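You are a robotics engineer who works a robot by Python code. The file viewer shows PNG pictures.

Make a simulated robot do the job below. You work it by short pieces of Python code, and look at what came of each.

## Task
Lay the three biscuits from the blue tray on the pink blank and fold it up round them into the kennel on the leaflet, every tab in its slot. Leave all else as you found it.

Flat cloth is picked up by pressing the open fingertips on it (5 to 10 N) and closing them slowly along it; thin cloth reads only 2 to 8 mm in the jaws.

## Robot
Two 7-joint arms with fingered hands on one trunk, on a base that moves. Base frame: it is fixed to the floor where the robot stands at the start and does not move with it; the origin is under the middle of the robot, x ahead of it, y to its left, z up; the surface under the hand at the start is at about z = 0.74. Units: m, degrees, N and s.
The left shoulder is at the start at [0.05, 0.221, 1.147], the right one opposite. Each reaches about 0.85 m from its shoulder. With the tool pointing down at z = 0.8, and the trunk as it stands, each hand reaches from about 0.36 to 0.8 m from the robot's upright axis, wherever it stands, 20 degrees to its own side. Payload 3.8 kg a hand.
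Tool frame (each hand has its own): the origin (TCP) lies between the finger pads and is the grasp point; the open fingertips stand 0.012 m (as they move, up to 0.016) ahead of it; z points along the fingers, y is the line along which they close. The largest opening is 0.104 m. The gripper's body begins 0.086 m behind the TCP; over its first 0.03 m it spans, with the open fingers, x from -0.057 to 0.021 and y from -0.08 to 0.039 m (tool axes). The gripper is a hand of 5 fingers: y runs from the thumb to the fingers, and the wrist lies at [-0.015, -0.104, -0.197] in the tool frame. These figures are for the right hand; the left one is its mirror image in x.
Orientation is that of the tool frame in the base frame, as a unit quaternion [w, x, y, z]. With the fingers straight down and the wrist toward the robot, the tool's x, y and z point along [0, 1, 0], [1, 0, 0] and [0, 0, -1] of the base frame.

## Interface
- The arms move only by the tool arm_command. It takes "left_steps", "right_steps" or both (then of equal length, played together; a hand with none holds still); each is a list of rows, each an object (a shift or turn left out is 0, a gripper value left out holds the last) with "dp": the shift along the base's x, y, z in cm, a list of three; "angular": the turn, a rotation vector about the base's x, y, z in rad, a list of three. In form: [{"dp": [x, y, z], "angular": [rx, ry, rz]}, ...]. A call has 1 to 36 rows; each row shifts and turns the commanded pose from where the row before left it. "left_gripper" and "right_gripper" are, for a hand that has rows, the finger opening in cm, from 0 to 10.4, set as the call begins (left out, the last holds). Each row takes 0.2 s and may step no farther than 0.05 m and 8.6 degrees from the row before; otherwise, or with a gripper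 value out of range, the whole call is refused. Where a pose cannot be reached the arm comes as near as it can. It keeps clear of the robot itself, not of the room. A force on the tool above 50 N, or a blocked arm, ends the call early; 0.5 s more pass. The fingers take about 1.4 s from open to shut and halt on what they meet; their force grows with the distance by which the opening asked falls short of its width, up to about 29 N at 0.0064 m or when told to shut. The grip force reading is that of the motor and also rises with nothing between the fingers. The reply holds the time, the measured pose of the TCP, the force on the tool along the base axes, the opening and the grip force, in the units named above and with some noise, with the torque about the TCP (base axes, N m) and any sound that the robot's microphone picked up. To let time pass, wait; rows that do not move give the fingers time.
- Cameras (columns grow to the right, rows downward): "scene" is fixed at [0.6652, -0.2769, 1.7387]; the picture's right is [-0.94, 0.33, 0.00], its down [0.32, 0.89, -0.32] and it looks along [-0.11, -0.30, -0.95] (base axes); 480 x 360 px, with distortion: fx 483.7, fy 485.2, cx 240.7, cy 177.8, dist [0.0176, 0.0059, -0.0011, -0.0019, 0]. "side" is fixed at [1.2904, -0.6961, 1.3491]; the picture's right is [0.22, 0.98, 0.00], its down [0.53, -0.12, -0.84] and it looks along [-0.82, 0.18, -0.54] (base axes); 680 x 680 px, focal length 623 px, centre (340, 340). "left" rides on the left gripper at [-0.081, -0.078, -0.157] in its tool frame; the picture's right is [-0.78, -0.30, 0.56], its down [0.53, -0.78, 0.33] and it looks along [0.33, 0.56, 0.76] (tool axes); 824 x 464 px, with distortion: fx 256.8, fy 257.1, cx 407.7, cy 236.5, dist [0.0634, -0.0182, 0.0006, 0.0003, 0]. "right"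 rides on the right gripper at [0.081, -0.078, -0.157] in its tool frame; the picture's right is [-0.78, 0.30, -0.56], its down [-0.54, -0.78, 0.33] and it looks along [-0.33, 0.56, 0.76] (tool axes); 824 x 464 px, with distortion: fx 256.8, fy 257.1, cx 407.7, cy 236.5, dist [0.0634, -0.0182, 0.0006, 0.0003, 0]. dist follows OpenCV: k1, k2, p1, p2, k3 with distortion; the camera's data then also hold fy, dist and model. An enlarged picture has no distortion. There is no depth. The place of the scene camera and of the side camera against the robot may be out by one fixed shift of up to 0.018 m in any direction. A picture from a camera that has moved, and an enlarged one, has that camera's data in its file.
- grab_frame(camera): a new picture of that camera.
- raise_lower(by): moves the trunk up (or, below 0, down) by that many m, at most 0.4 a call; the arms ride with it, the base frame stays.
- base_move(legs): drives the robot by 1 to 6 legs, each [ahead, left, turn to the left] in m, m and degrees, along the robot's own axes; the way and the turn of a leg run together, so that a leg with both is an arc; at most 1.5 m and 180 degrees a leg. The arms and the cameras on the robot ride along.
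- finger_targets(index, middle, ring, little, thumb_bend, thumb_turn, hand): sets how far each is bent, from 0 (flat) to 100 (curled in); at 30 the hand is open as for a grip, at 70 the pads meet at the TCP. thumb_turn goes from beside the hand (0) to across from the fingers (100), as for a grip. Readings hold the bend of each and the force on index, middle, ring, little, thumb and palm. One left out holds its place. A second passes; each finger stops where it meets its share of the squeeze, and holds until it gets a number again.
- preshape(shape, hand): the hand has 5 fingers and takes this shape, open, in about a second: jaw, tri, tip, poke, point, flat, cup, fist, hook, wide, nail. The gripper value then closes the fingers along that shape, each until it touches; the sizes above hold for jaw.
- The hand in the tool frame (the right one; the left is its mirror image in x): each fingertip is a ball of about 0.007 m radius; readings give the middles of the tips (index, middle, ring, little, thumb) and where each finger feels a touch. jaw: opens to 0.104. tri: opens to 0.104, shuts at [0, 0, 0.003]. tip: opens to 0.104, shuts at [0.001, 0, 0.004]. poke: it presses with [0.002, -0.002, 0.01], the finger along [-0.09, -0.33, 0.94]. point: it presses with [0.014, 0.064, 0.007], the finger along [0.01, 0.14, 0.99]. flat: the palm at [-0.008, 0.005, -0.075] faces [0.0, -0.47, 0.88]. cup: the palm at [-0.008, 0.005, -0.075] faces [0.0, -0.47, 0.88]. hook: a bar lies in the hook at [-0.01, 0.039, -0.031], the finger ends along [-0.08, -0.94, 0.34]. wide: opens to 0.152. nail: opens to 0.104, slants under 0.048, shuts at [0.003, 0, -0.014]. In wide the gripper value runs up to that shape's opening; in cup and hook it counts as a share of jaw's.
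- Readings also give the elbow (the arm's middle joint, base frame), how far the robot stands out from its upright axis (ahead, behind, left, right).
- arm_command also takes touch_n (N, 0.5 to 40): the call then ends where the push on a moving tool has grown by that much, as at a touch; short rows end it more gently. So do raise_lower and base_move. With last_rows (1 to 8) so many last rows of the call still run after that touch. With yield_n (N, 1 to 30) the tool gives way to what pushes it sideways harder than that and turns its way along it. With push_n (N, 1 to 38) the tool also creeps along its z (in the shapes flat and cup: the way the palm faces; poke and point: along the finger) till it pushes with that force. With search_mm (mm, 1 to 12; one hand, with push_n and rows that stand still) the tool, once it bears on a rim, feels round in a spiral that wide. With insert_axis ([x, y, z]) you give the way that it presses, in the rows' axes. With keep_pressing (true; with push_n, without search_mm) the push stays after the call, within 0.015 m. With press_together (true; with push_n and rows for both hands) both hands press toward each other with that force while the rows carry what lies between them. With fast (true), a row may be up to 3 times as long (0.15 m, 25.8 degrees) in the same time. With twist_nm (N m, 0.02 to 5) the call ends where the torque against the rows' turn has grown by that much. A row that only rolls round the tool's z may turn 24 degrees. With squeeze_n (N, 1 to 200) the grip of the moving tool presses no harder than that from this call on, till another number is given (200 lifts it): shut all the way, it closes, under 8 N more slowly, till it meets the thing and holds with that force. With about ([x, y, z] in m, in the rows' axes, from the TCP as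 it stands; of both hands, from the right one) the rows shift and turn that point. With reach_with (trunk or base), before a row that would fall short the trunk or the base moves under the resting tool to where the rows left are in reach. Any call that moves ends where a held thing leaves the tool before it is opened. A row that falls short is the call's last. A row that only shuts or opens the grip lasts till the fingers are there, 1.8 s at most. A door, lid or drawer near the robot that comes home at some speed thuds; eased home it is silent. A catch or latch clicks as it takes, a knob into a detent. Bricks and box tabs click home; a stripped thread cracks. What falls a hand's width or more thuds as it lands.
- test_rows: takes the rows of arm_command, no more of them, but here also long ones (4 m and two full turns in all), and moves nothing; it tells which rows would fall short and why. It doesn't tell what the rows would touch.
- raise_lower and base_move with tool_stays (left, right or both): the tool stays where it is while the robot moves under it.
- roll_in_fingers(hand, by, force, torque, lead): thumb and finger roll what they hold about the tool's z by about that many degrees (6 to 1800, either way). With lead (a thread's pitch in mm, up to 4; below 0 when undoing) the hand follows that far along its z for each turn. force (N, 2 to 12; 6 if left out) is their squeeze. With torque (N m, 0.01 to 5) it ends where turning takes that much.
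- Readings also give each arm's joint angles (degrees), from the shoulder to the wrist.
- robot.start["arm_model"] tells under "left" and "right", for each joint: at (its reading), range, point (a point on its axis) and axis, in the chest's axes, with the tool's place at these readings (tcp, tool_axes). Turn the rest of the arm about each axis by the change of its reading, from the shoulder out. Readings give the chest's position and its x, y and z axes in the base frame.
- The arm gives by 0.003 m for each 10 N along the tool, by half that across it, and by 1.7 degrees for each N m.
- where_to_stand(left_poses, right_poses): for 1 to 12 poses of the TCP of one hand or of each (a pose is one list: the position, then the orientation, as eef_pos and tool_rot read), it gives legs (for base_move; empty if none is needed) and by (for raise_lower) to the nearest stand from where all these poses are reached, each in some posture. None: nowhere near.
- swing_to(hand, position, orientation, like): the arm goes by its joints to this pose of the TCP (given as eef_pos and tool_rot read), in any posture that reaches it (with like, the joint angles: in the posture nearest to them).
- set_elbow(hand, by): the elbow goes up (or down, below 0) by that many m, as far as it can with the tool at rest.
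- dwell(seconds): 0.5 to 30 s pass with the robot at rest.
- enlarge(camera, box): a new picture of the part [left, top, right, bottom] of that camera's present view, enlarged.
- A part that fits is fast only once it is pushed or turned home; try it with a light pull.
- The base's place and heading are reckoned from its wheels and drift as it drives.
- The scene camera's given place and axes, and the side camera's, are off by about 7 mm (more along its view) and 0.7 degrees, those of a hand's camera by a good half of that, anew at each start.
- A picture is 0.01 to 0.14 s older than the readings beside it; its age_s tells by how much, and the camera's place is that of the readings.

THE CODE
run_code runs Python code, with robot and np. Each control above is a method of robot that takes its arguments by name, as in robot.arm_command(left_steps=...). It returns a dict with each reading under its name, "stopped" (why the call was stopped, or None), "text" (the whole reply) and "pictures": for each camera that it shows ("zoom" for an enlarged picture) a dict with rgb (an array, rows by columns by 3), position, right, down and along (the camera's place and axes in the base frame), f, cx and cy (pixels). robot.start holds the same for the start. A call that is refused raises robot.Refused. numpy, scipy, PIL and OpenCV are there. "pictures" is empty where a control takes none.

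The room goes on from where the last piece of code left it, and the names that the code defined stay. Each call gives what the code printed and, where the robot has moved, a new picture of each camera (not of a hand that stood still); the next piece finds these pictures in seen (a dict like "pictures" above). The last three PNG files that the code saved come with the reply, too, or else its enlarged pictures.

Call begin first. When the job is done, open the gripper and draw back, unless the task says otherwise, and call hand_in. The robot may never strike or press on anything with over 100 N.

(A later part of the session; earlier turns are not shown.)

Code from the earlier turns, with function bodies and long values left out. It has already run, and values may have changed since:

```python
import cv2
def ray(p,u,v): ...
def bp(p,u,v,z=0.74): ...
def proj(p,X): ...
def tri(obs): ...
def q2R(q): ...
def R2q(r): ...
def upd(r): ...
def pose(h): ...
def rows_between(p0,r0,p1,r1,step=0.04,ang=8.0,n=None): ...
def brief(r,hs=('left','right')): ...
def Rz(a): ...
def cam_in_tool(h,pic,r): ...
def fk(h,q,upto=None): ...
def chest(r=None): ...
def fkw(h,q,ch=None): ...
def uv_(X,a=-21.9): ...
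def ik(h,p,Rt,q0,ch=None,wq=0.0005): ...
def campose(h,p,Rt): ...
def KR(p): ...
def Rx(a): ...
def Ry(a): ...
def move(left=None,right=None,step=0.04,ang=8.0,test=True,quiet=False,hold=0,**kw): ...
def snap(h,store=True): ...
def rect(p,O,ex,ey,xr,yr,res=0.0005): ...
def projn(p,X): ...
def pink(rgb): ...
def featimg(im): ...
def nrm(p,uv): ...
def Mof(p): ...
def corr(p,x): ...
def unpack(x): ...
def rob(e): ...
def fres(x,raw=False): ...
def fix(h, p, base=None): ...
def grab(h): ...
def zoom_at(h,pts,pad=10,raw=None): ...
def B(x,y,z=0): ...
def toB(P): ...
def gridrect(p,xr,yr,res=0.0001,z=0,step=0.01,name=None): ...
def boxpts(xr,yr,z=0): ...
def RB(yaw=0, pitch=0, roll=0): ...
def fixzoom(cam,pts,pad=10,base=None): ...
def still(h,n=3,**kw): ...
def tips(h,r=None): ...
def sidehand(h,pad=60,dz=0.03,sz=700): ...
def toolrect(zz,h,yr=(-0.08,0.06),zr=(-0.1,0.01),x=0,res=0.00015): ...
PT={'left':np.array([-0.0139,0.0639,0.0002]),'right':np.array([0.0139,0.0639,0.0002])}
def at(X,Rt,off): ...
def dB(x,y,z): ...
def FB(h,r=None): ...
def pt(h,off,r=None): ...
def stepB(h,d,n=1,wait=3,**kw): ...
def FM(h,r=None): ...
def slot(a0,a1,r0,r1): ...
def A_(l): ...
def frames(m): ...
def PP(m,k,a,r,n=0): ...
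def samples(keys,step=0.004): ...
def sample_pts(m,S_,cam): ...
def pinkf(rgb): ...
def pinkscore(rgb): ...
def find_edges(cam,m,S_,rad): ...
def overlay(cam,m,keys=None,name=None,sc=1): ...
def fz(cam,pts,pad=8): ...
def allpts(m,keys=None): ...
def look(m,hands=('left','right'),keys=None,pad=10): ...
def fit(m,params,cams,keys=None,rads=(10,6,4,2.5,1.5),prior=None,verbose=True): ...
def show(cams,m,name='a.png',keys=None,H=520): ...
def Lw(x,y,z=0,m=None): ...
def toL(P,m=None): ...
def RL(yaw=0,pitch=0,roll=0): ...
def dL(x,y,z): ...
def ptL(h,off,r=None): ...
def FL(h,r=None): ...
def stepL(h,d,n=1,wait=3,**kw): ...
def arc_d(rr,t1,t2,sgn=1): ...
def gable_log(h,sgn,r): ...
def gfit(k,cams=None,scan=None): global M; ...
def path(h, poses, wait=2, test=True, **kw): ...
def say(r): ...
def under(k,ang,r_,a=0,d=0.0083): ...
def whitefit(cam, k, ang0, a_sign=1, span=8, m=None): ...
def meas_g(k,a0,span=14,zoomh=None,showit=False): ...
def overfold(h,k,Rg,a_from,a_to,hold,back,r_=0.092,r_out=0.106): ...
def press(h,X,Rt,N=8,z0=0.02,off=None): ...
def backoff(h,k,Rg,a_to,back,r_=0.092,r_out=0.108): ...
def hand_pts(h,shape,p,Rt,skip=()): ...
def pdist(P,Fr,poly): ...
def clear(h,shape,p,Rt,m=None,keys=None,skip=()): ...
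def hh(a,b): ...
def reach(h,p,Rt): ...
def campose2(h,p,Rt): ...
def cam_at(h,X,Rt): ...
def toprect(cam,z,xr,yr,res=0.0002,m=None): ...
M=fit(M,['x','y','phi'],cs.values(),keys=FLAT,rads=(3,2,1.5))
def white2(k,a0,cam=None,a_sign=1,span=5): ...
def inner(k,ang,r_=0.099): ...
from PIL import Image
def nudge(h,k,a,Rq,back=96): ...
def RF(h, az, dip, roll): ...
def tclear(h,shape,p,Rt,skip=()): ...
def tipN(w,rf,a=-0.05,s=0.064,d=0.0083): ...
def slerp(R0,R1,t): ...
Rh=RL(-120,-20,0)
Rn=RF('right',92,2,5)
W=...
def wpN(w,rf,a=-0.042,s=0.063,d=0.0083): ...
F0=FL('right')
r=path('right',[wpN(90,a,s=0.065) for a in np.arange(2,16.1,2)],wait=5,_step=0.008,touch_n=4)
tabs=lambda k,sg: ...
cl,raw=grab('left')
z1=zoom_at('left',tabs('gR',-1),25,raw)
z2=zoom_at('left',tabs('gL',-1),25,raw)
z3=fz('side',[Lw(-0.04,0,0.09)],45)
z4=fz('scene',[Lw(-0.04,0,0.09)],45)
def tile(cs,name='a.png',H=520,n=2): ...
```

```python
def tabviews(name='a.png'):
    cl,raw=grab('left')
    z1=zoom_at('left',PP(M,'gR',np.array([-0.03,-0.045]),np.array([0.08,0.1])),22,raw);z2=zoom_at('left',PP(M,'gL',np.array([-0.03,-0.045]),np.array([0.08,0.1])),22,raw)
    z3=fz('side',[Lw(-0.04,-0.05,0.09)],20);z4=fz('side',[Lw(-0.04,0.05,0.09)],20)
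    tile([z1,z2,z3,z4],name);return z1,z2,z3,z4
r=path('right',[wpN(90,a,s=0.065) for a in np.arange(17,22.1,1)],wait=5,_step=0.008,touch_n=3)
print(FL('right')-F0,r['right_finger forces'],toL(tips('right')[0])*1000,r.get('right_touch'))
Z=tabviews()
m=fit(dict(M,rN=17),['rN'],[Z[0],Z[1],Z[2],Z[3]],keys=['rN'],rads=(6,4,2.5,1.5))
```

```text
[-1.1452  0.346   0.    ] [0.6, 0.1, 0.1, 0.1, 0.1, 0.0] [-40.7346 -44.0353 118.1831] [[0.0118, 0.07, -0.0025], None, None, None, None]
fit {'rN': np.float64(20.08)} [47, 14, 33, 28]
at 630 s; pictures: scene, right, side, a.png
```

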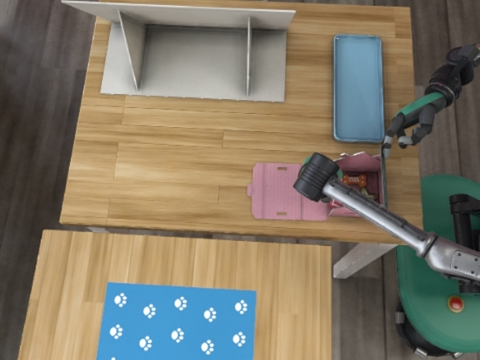

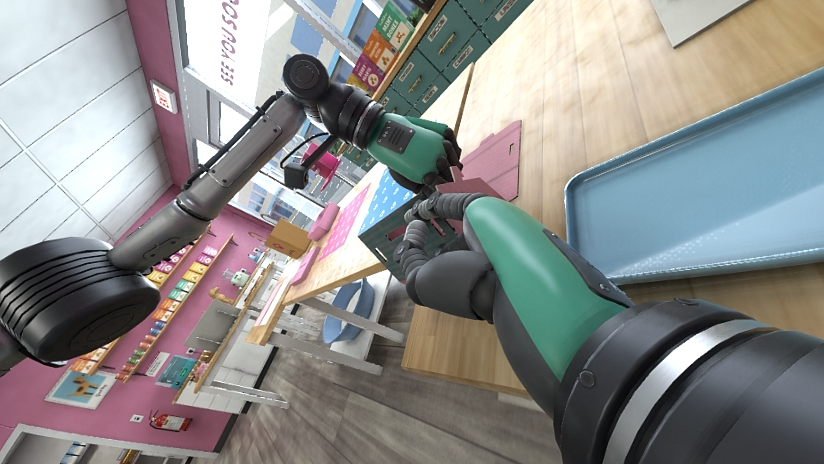

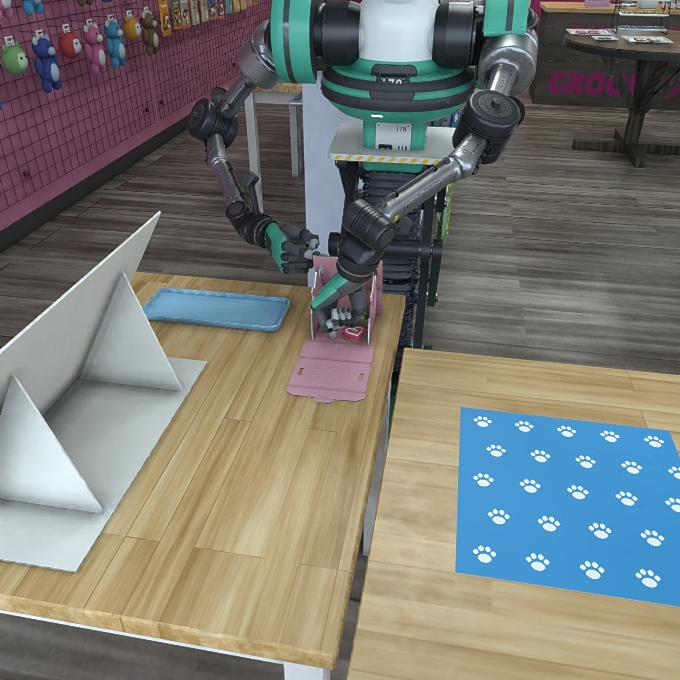

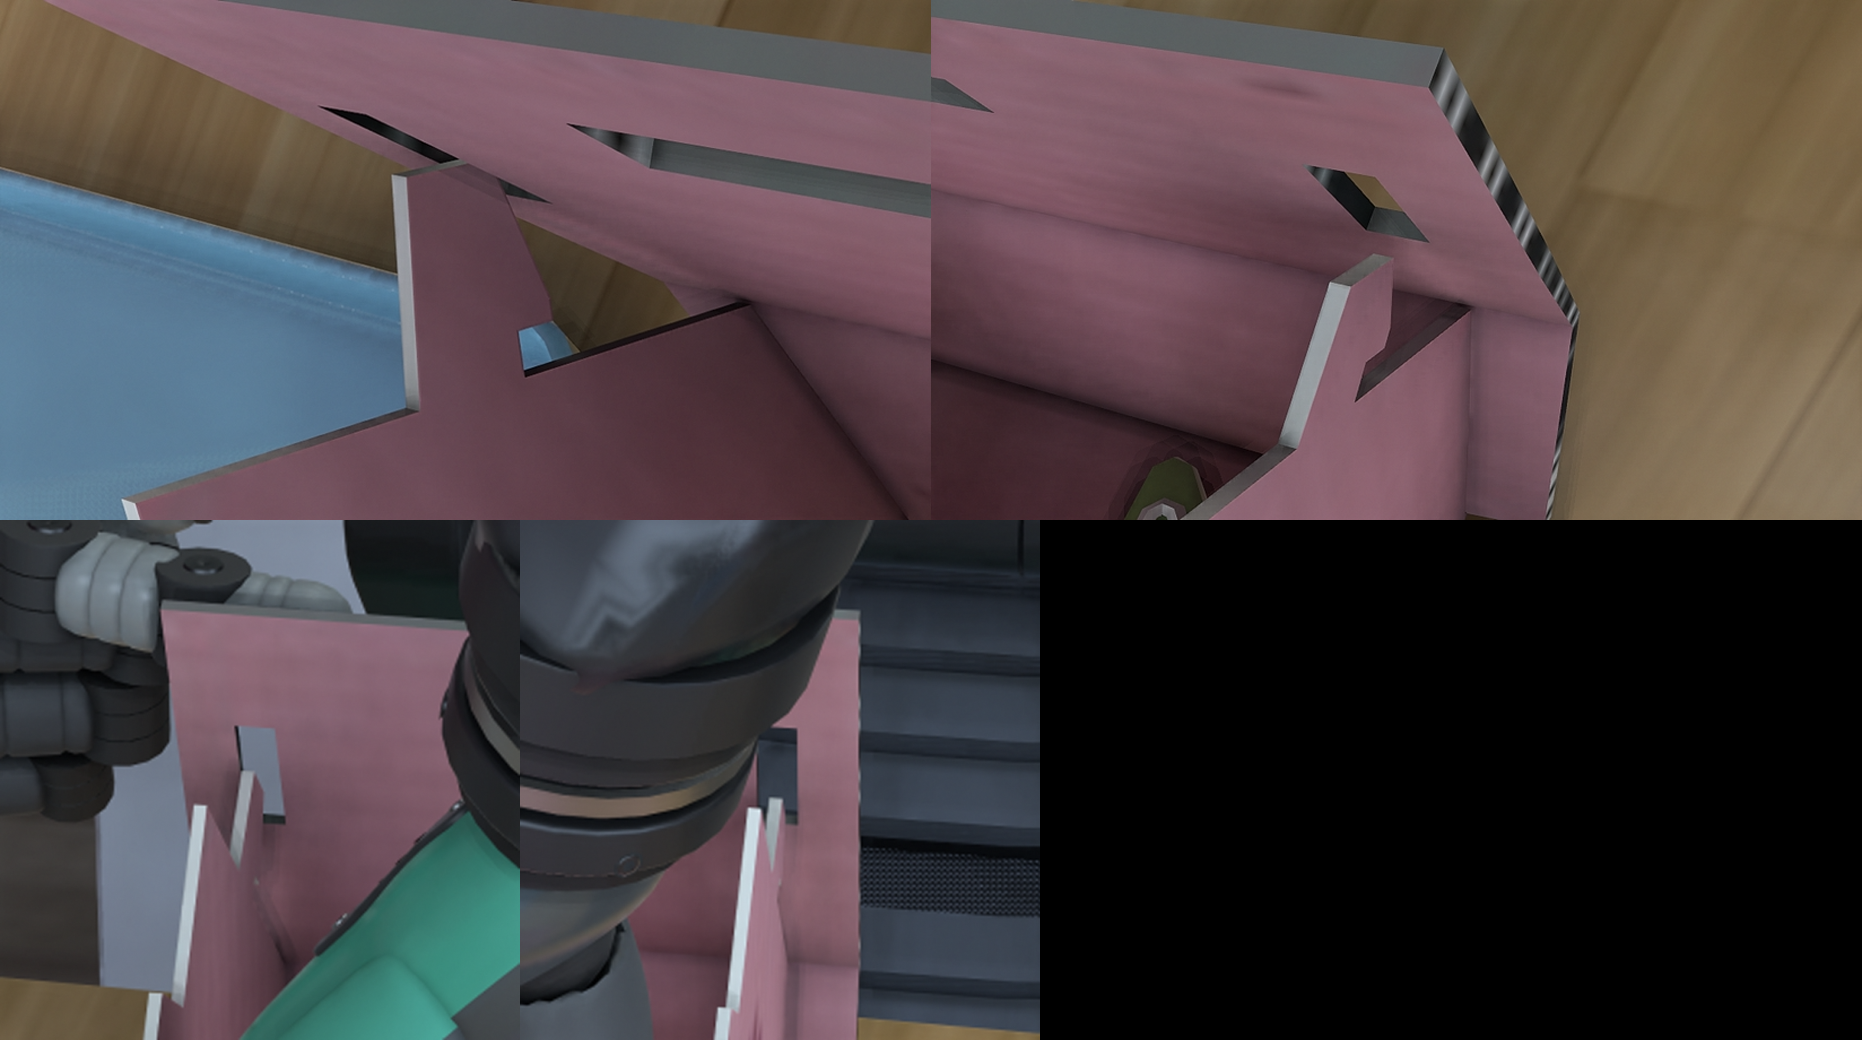

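```python
r=path('right',[wpN(90,a,s=0.065) for a in np.arange(23,32.1,1)],wait=5,_step=0.008,touch_n=2.5)
print(FL('right')-F0,r['right_finger forces'],toL(tips('right')[0])*1000,r.get('right_touch'))
Z=tabviews()
```

```text
[-2.4925 -0.0531  0.67  ] [2.0, 0.1, 0.0, 0.0, 0.0, 0.0] [-28.415  -40.8951 111.4311] [[0.01, 0.0703, -0.0023], None, None, None, None]
at 633 s; pictures: scene, right, left, side, a.png
```

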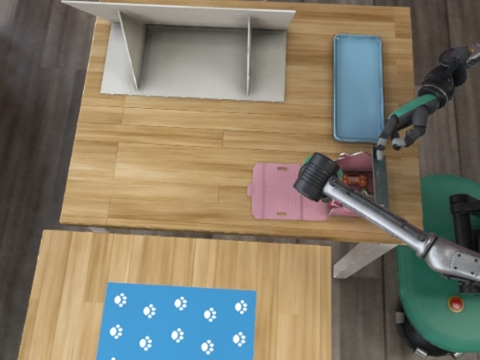

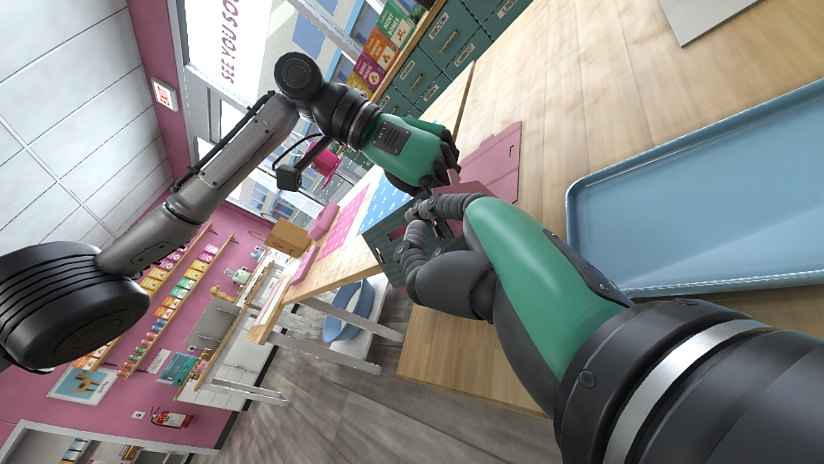

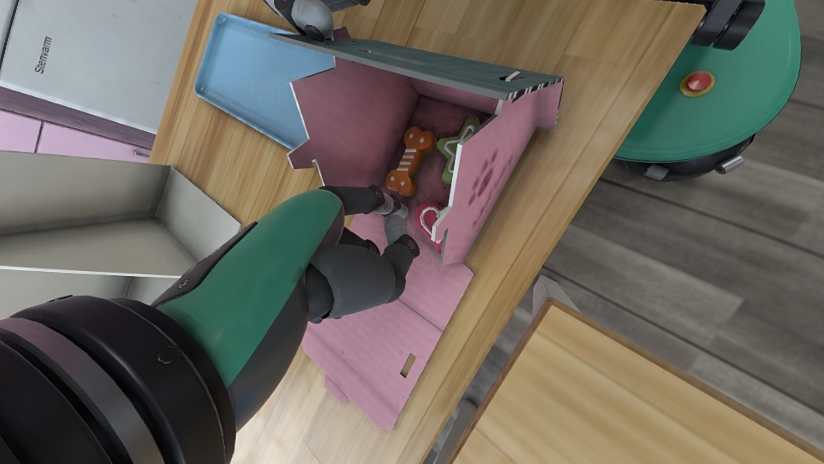

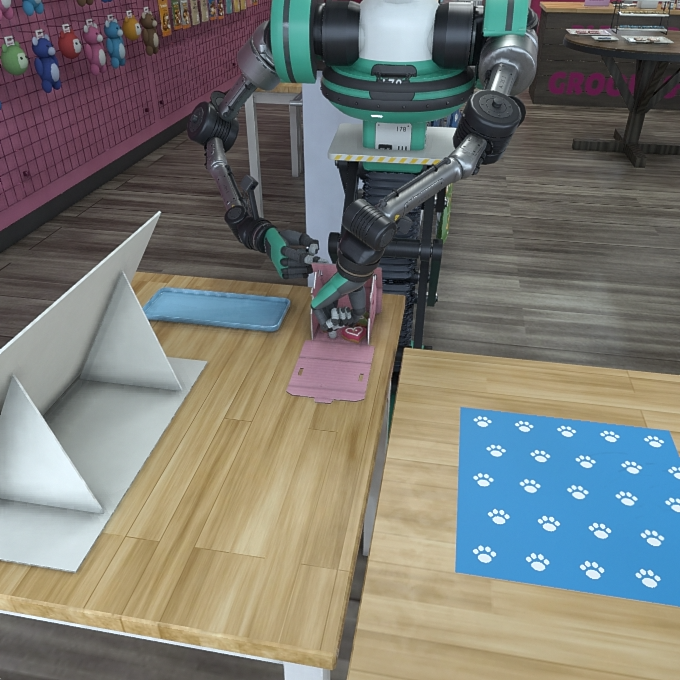

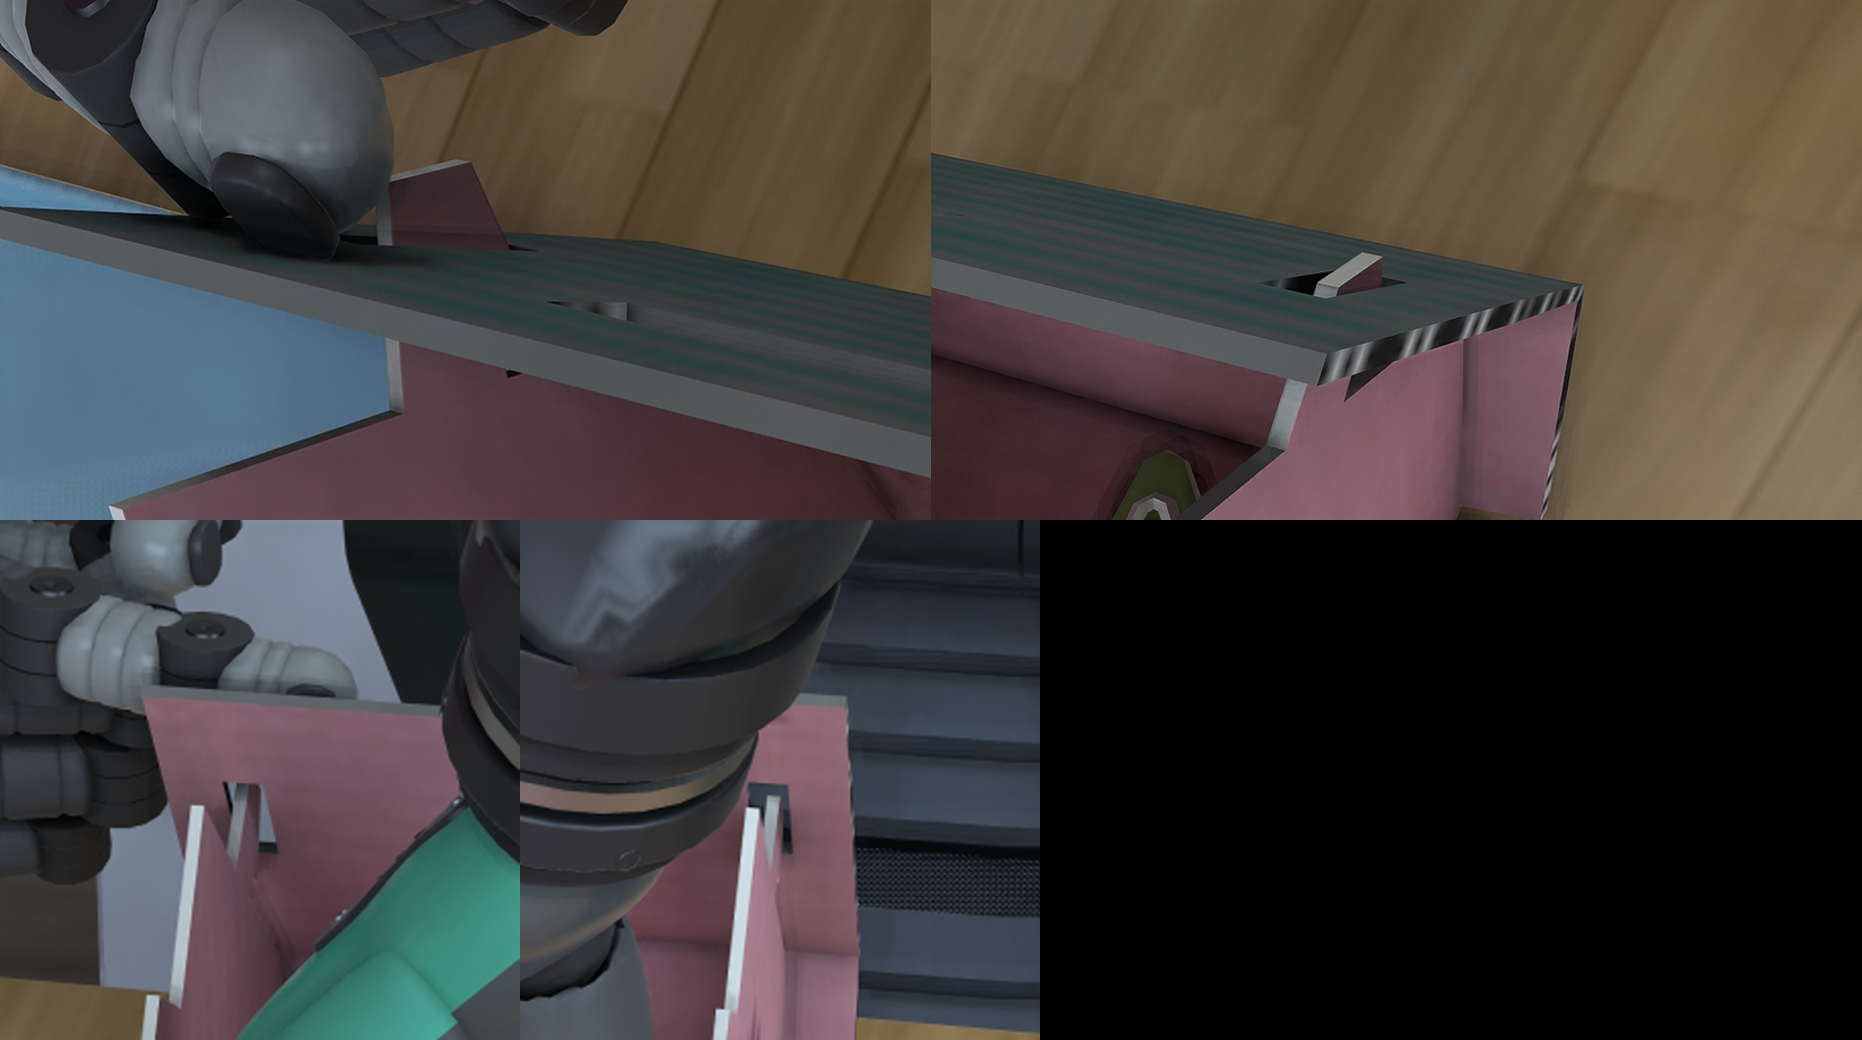

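```python
for a in (34,36,38,40):
    r=path('right',[wpN(90,a-1,s=0.0645),wpN(90,a,s=0.064)],wait=4,_step=0.008)
    F=FL('right')-F0;print(a,F,r['right_finger forces'],toL(tips('right')[0])*1000,FL('left'))
    if np.linalg.norm(F)>6: break
Z=tabviews()
```

```text
34 [-1.6229  0.2769  0.84  ] [1.5, 0.0, 0.0, 0.0, 0.1, 0.0] [-27.9556 -43.9917 112.0391] [ 1.0801  0.9711 11.38  ]
36 [-1.5288 -0.0729  0.7   ] [1.1, 0.0, 0.0, 0.0, 0.1, 0.0] [-23.9356 -39.7199 110.5623] [ 1.3648  1.0396 11.54  ]
38 [-0.9318  0.3222  0.68  ] [1.0, 0.0, 0.1, 0.0, 0.1, 0.0] [-21.4254 -44.5188 108.7844] [ 1.6746  1.537  12.43  ]
40 [-0.7652 -0.0206  0.5   ] [0.4, 0.1, 0.0, 0.0, 0.1, 0.1] [-22.0141 -43.105  108.3921] [ 0.5118  0.6946 11.25  ]
at 640 s; pictures: scene, right, left, side, a.png
```

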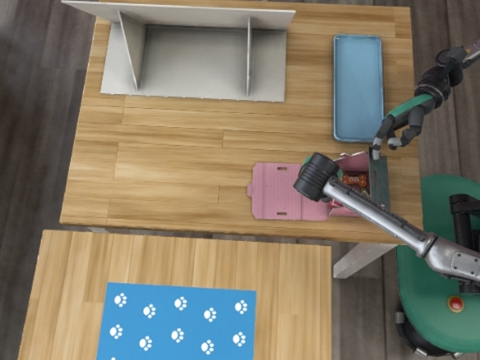

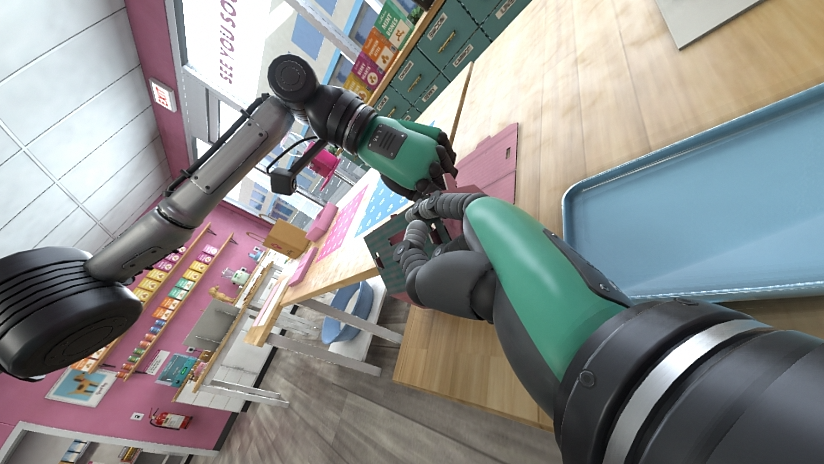

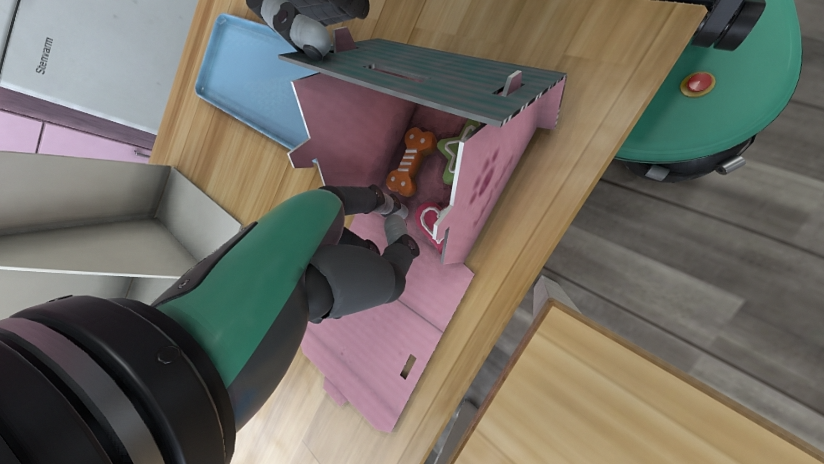

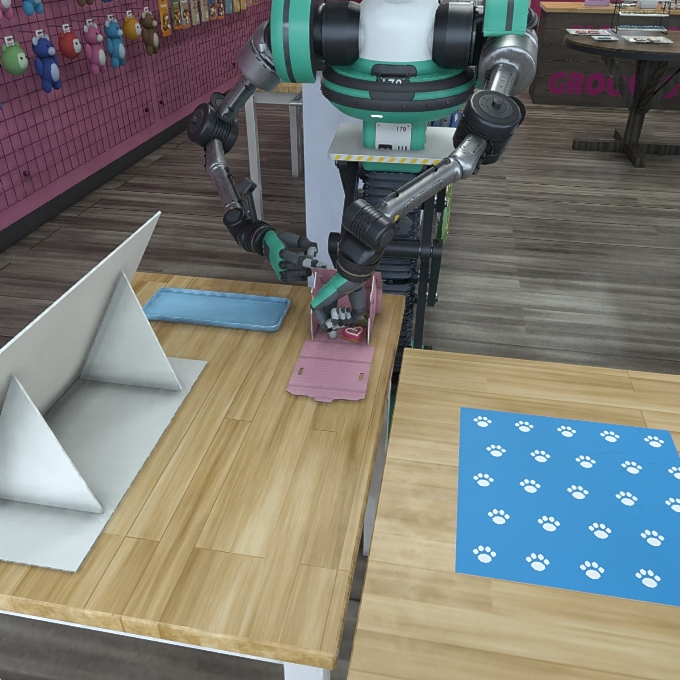

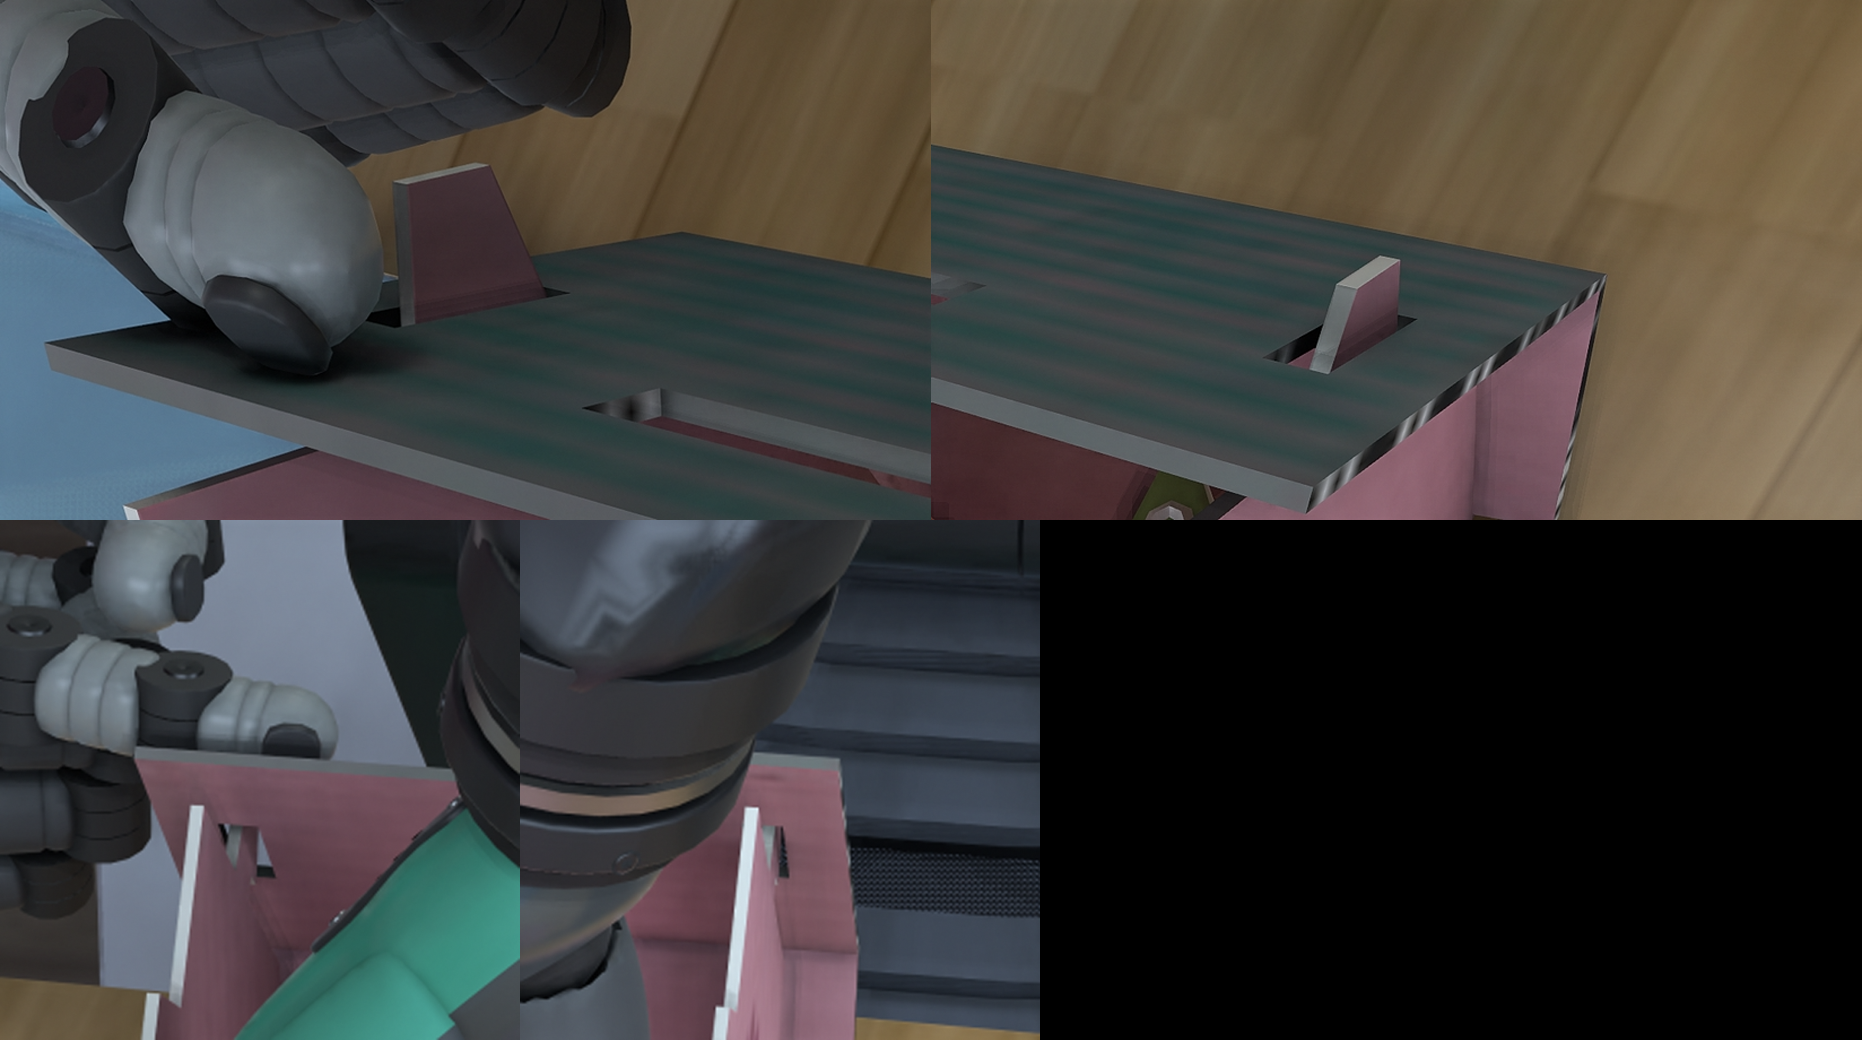

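```python
for i in range(12):
    a=np.radians(42+i*0.7)
    r=stepL('right',[0.001*np.cos(a),0,-0.001*np.sin(a)],n=1,wait=3);say(r)
    F=FL('right')-F0;print(i,F,r['right_finger forces'],toL(tips('right')[0])*1000)
    if np.linalg.norm(F)>5: break
Z=tabviews()
```

```text
0 [-0.9007 -0.2778  0.69  ] [0.6, 0.0, 0.1, 0.1, 0.0, 0.1] [-22.1764 -42.041  108.3878]
1 [-0.8265  0.2453  0.71  ] [0.8, 0.0, 0.1, 0.1, 0.1, 0.1] [-20.5032 -43.5599 107.6825]
2 [-0.762  -0.0838  0.79  ] [0.7, 0.0, 0.0, 0.1, 0.0, 0.0] [-20.332  -42.9479 106.0688]
3 [-0.9566 -0.2997  0.33  ] [0.6, 0.0, 0.1, 0.1, 0.0, 0.1] [-18.9813 -44.0868 105.9414]
4 [-0.8114  0.015   0.27  ] [0.5, 0.0, 0.1, 0.1, 0.1, 0.1] [-19.5125 -41.3409 105.2068]
5 [-0.6405  0.0175  0.38  ] [1.0, 0.0, 0.1, 0.0, 0.1, 0.0] [-16.8869 -44.0567 105.0228]
6 [-1.2699 -0.4869  1.97  ] [1.7, 0.0, 0.1, 0.0, 0.0, 0.0] [-16.6863 -44.1706 104.4722]
7 [-1.0157 -0.2584  1.71  ] [1.6, 0.1, 0.1, 0.0, 0.0, 0.0] [-17.6598 -44.0372 102.6606]
8 [-1.9558 -1.1209  2.54  ] [3.4, 0.0, 0.1, 0.0, 0.0, 0.0] [-17.812  -42.1775 103.7315]
9 [-3.1472 -0.7393  3.25  ] [5.5, 0.0, 0.0, 0.0, 0.1, 0.0] [-16.3157 -42.627  103.6837]
10 [-5.2733 -1.5081  5.    ] [7.3, 0.0, 0.1, 0.0, 0.1, 0.1] [-16.5815 -42.3339 103.9824]
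at 651 s; pictures: scene, right, left, side, a.png
```

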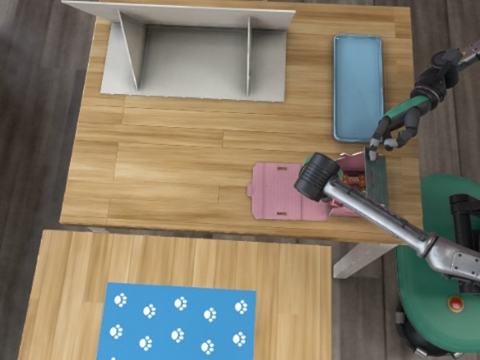

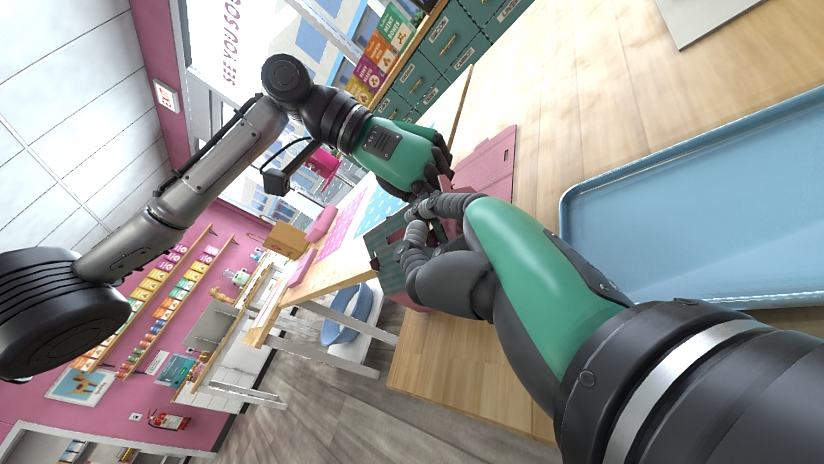

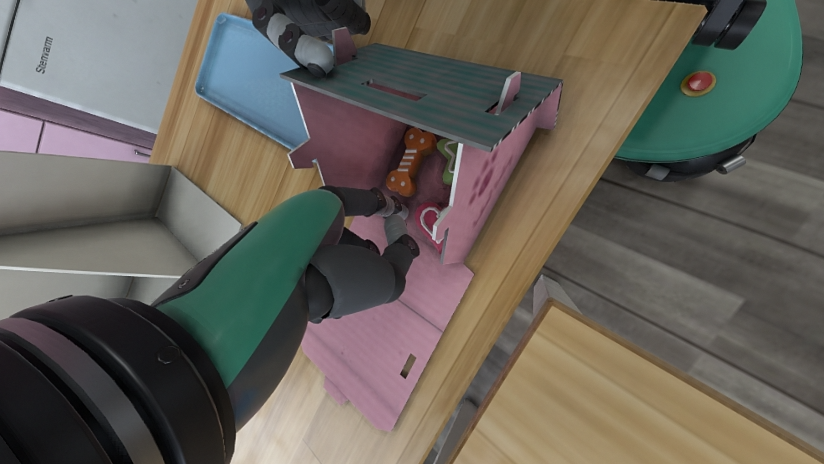

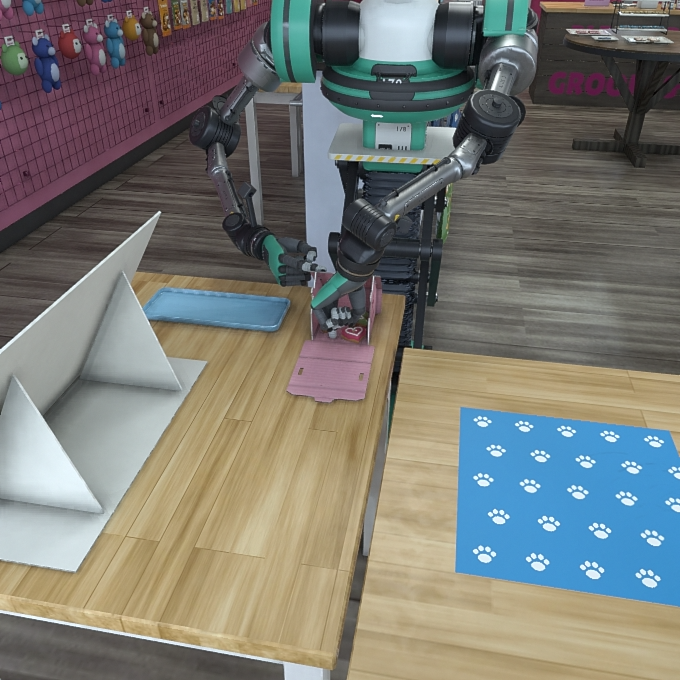

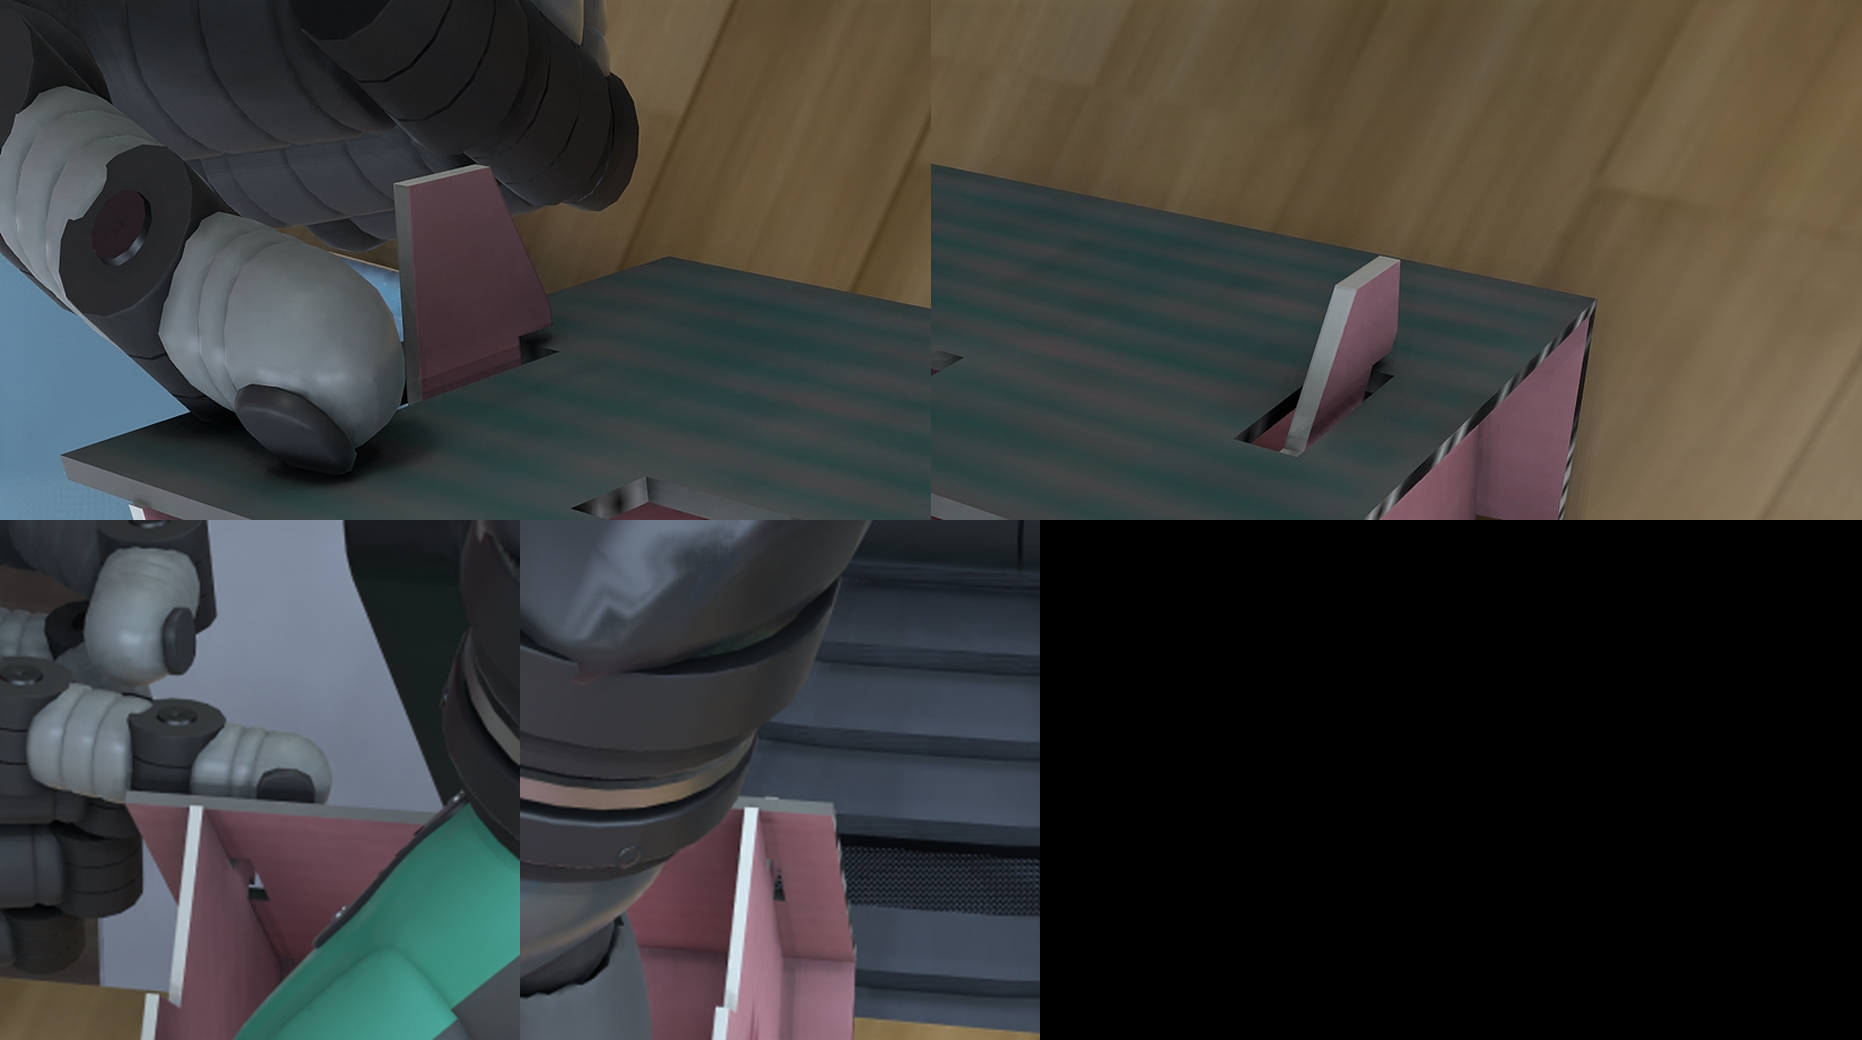

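```python
print([l for l in r['text'].split('\n') if not l.startswith(('left_','right_'))])
r=robot.dwell(seconds=3);upd(r);say(r)
for i in range(4):
    a=np.radians(47)
    r=stepL('right',[-0.003*np.cos(a),0,0.003*np.sin(a)],n=3,wait=3);say(r)
    F=FL('right')-F0;print(i,F,r['right_finger forces'],toL(tips('right')[0])*1000)
Z=tabviews()
```

```text
['time: 651.5', "right joints allow a turn about the tool's z of: [20.0, -350.0]", 'trunk travel left (down, up): [-0.251, 0.205]', 'robot x, y, heading: [-0.0751, -0.2735, -20.8]', 'stands out: [0.637, 0.357, 0.325, 0.496]', 'chest position: [-0.076, -0.2738, 1.1807]', 'chest axes: [[0.928, -0.3566, -0.1084], [0.3587, 0.9335, -0.0001], [0.1013, -0.0388, 0.9941]]']
0 [-2.9775  0.6912  3.43  ] [4.3, 0.1, 0.0, 0.1, 0.1, 0.1] [-17.3576 -42.4857 103.1596]
1 [-1.3356  0.4755  0.58  ] [0.3, 0.0, 0.1, 0.0, 0.0, 0.0] [-15.3957 -44.4312 104.6849]
2 [-0.5177 -0.2136 -0.19  ] [0.0, 0.0, 0.0, 0.0, 0.1, 0.1] [-20.3681 -41.7663 108.0235]
3 [-0.4085  0.001   0.22  ] [0.0, 0.0, 0.0, 0.0, 0.1, 0.1] [-22.0075 -42.5161 109.7235]
at 660 s; pictures: scene, right, side, a.png
```

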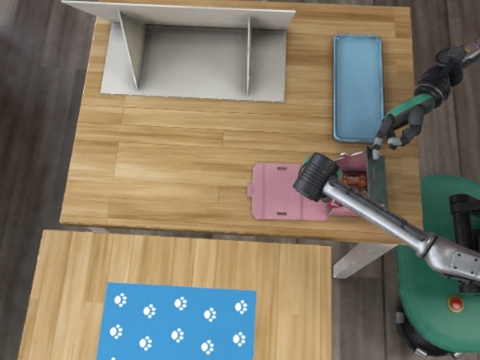

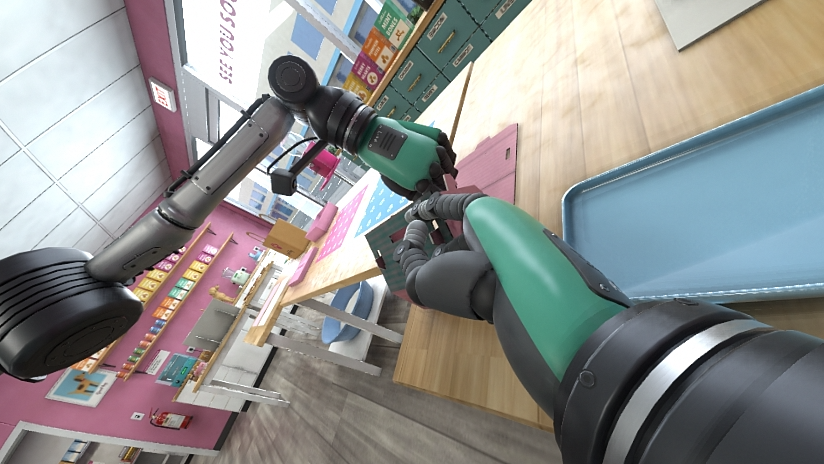

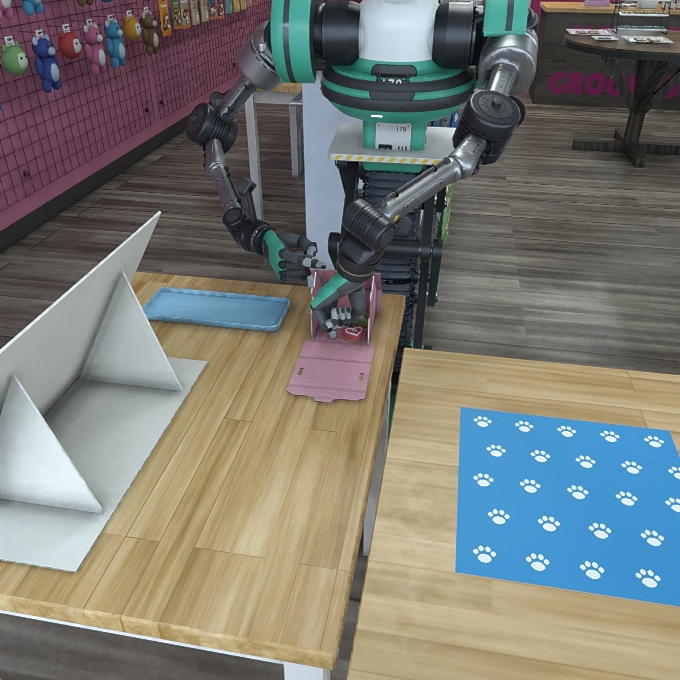

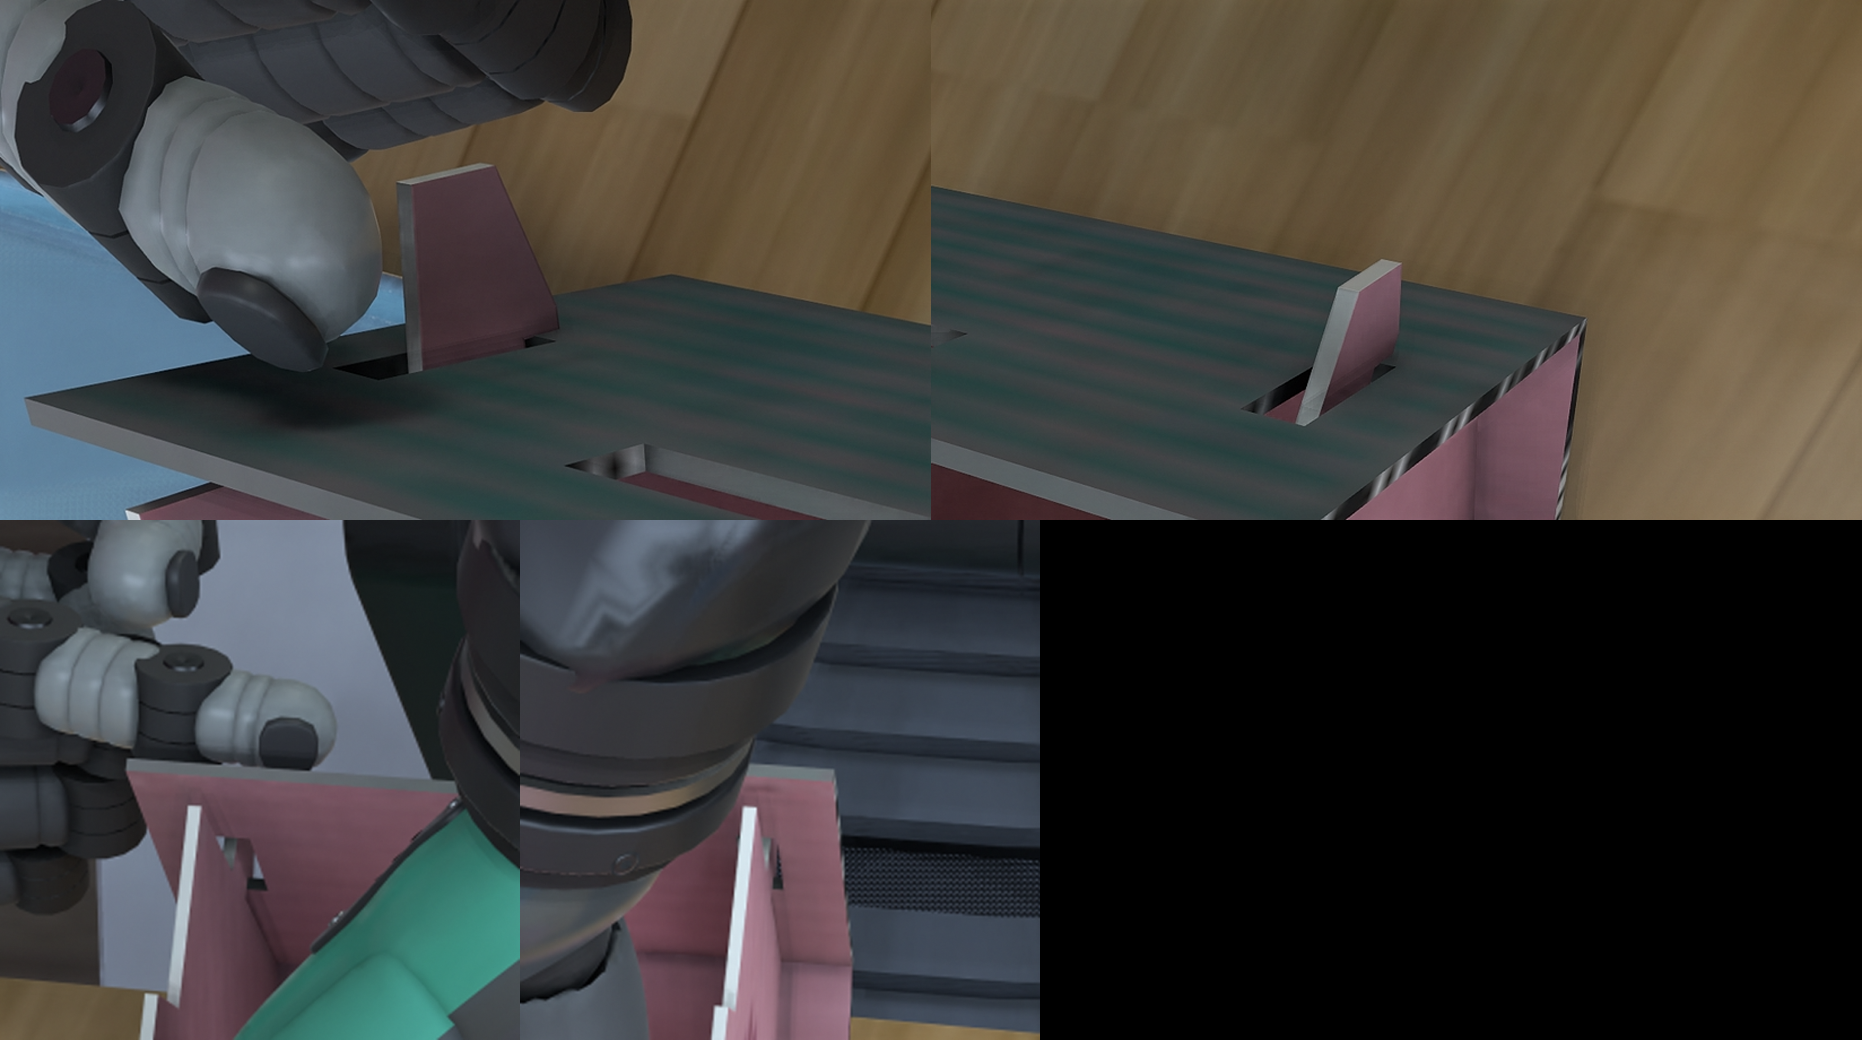

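```python
r=stepL('left',[0,0,0.008],n=8,wait=1)
r=stepL('left',[0.003,0,0.018],n=4,wait=0)
print(toL(tips('left')[0])*1000)
r=path('left',[at(Lw(0.06,-0.016,0.06),Rh,PT['left']),at(Lw(0.075,-0.005,0.13),Rh,PT['left']),at(Lw(0.08,0.04,0.17),RL(-100,-15),PT['left'])],wait=1,_step=0.015)
r=stepL('right',[-0.02,0,0.02],n=4,wait=0)
r=stepL('right',[-0.04,-0.07,0.0],n=5,wait=1)
M.update(wN=90,rN=41)
cs=look(M,hands=('left',))
KF=['gR','gL','wF','rF','fl','tb','rN']
M=fit(M,['x','y','phi','rN'],[cs['side'],cs['scene'],cs['left']],keys=KF,rads=(4,2.5,1.5))
white2('gL',90);white2('gR',90)
show([cs['side'],cs['scene'],cs['left']],M)
sc=fix('scene',robot.grab_frame(camera='scene')['pictures']['scene'])
gridrect(sc,(-0.32,0.2),(-0.2,0.25),res=0.0005,step=0.05,name='b.png');None
```

```text
[ 46.3233 -12.6562  25.1102]
fit {'x': np.float64(-123.21), 'y': np.float64(-5.51), 'phi': np.float64(-2.63), 'rN': np.float64(41.33)} [309, 159, 120]
gL angle 89.71 offset 0.43 (fixed hinge 89.5)
gR angle 89.14 offset -0.06 (fixed hinge 89.1)
at 670 s; pictures: scene, right, left, side, a.png, b.png
```

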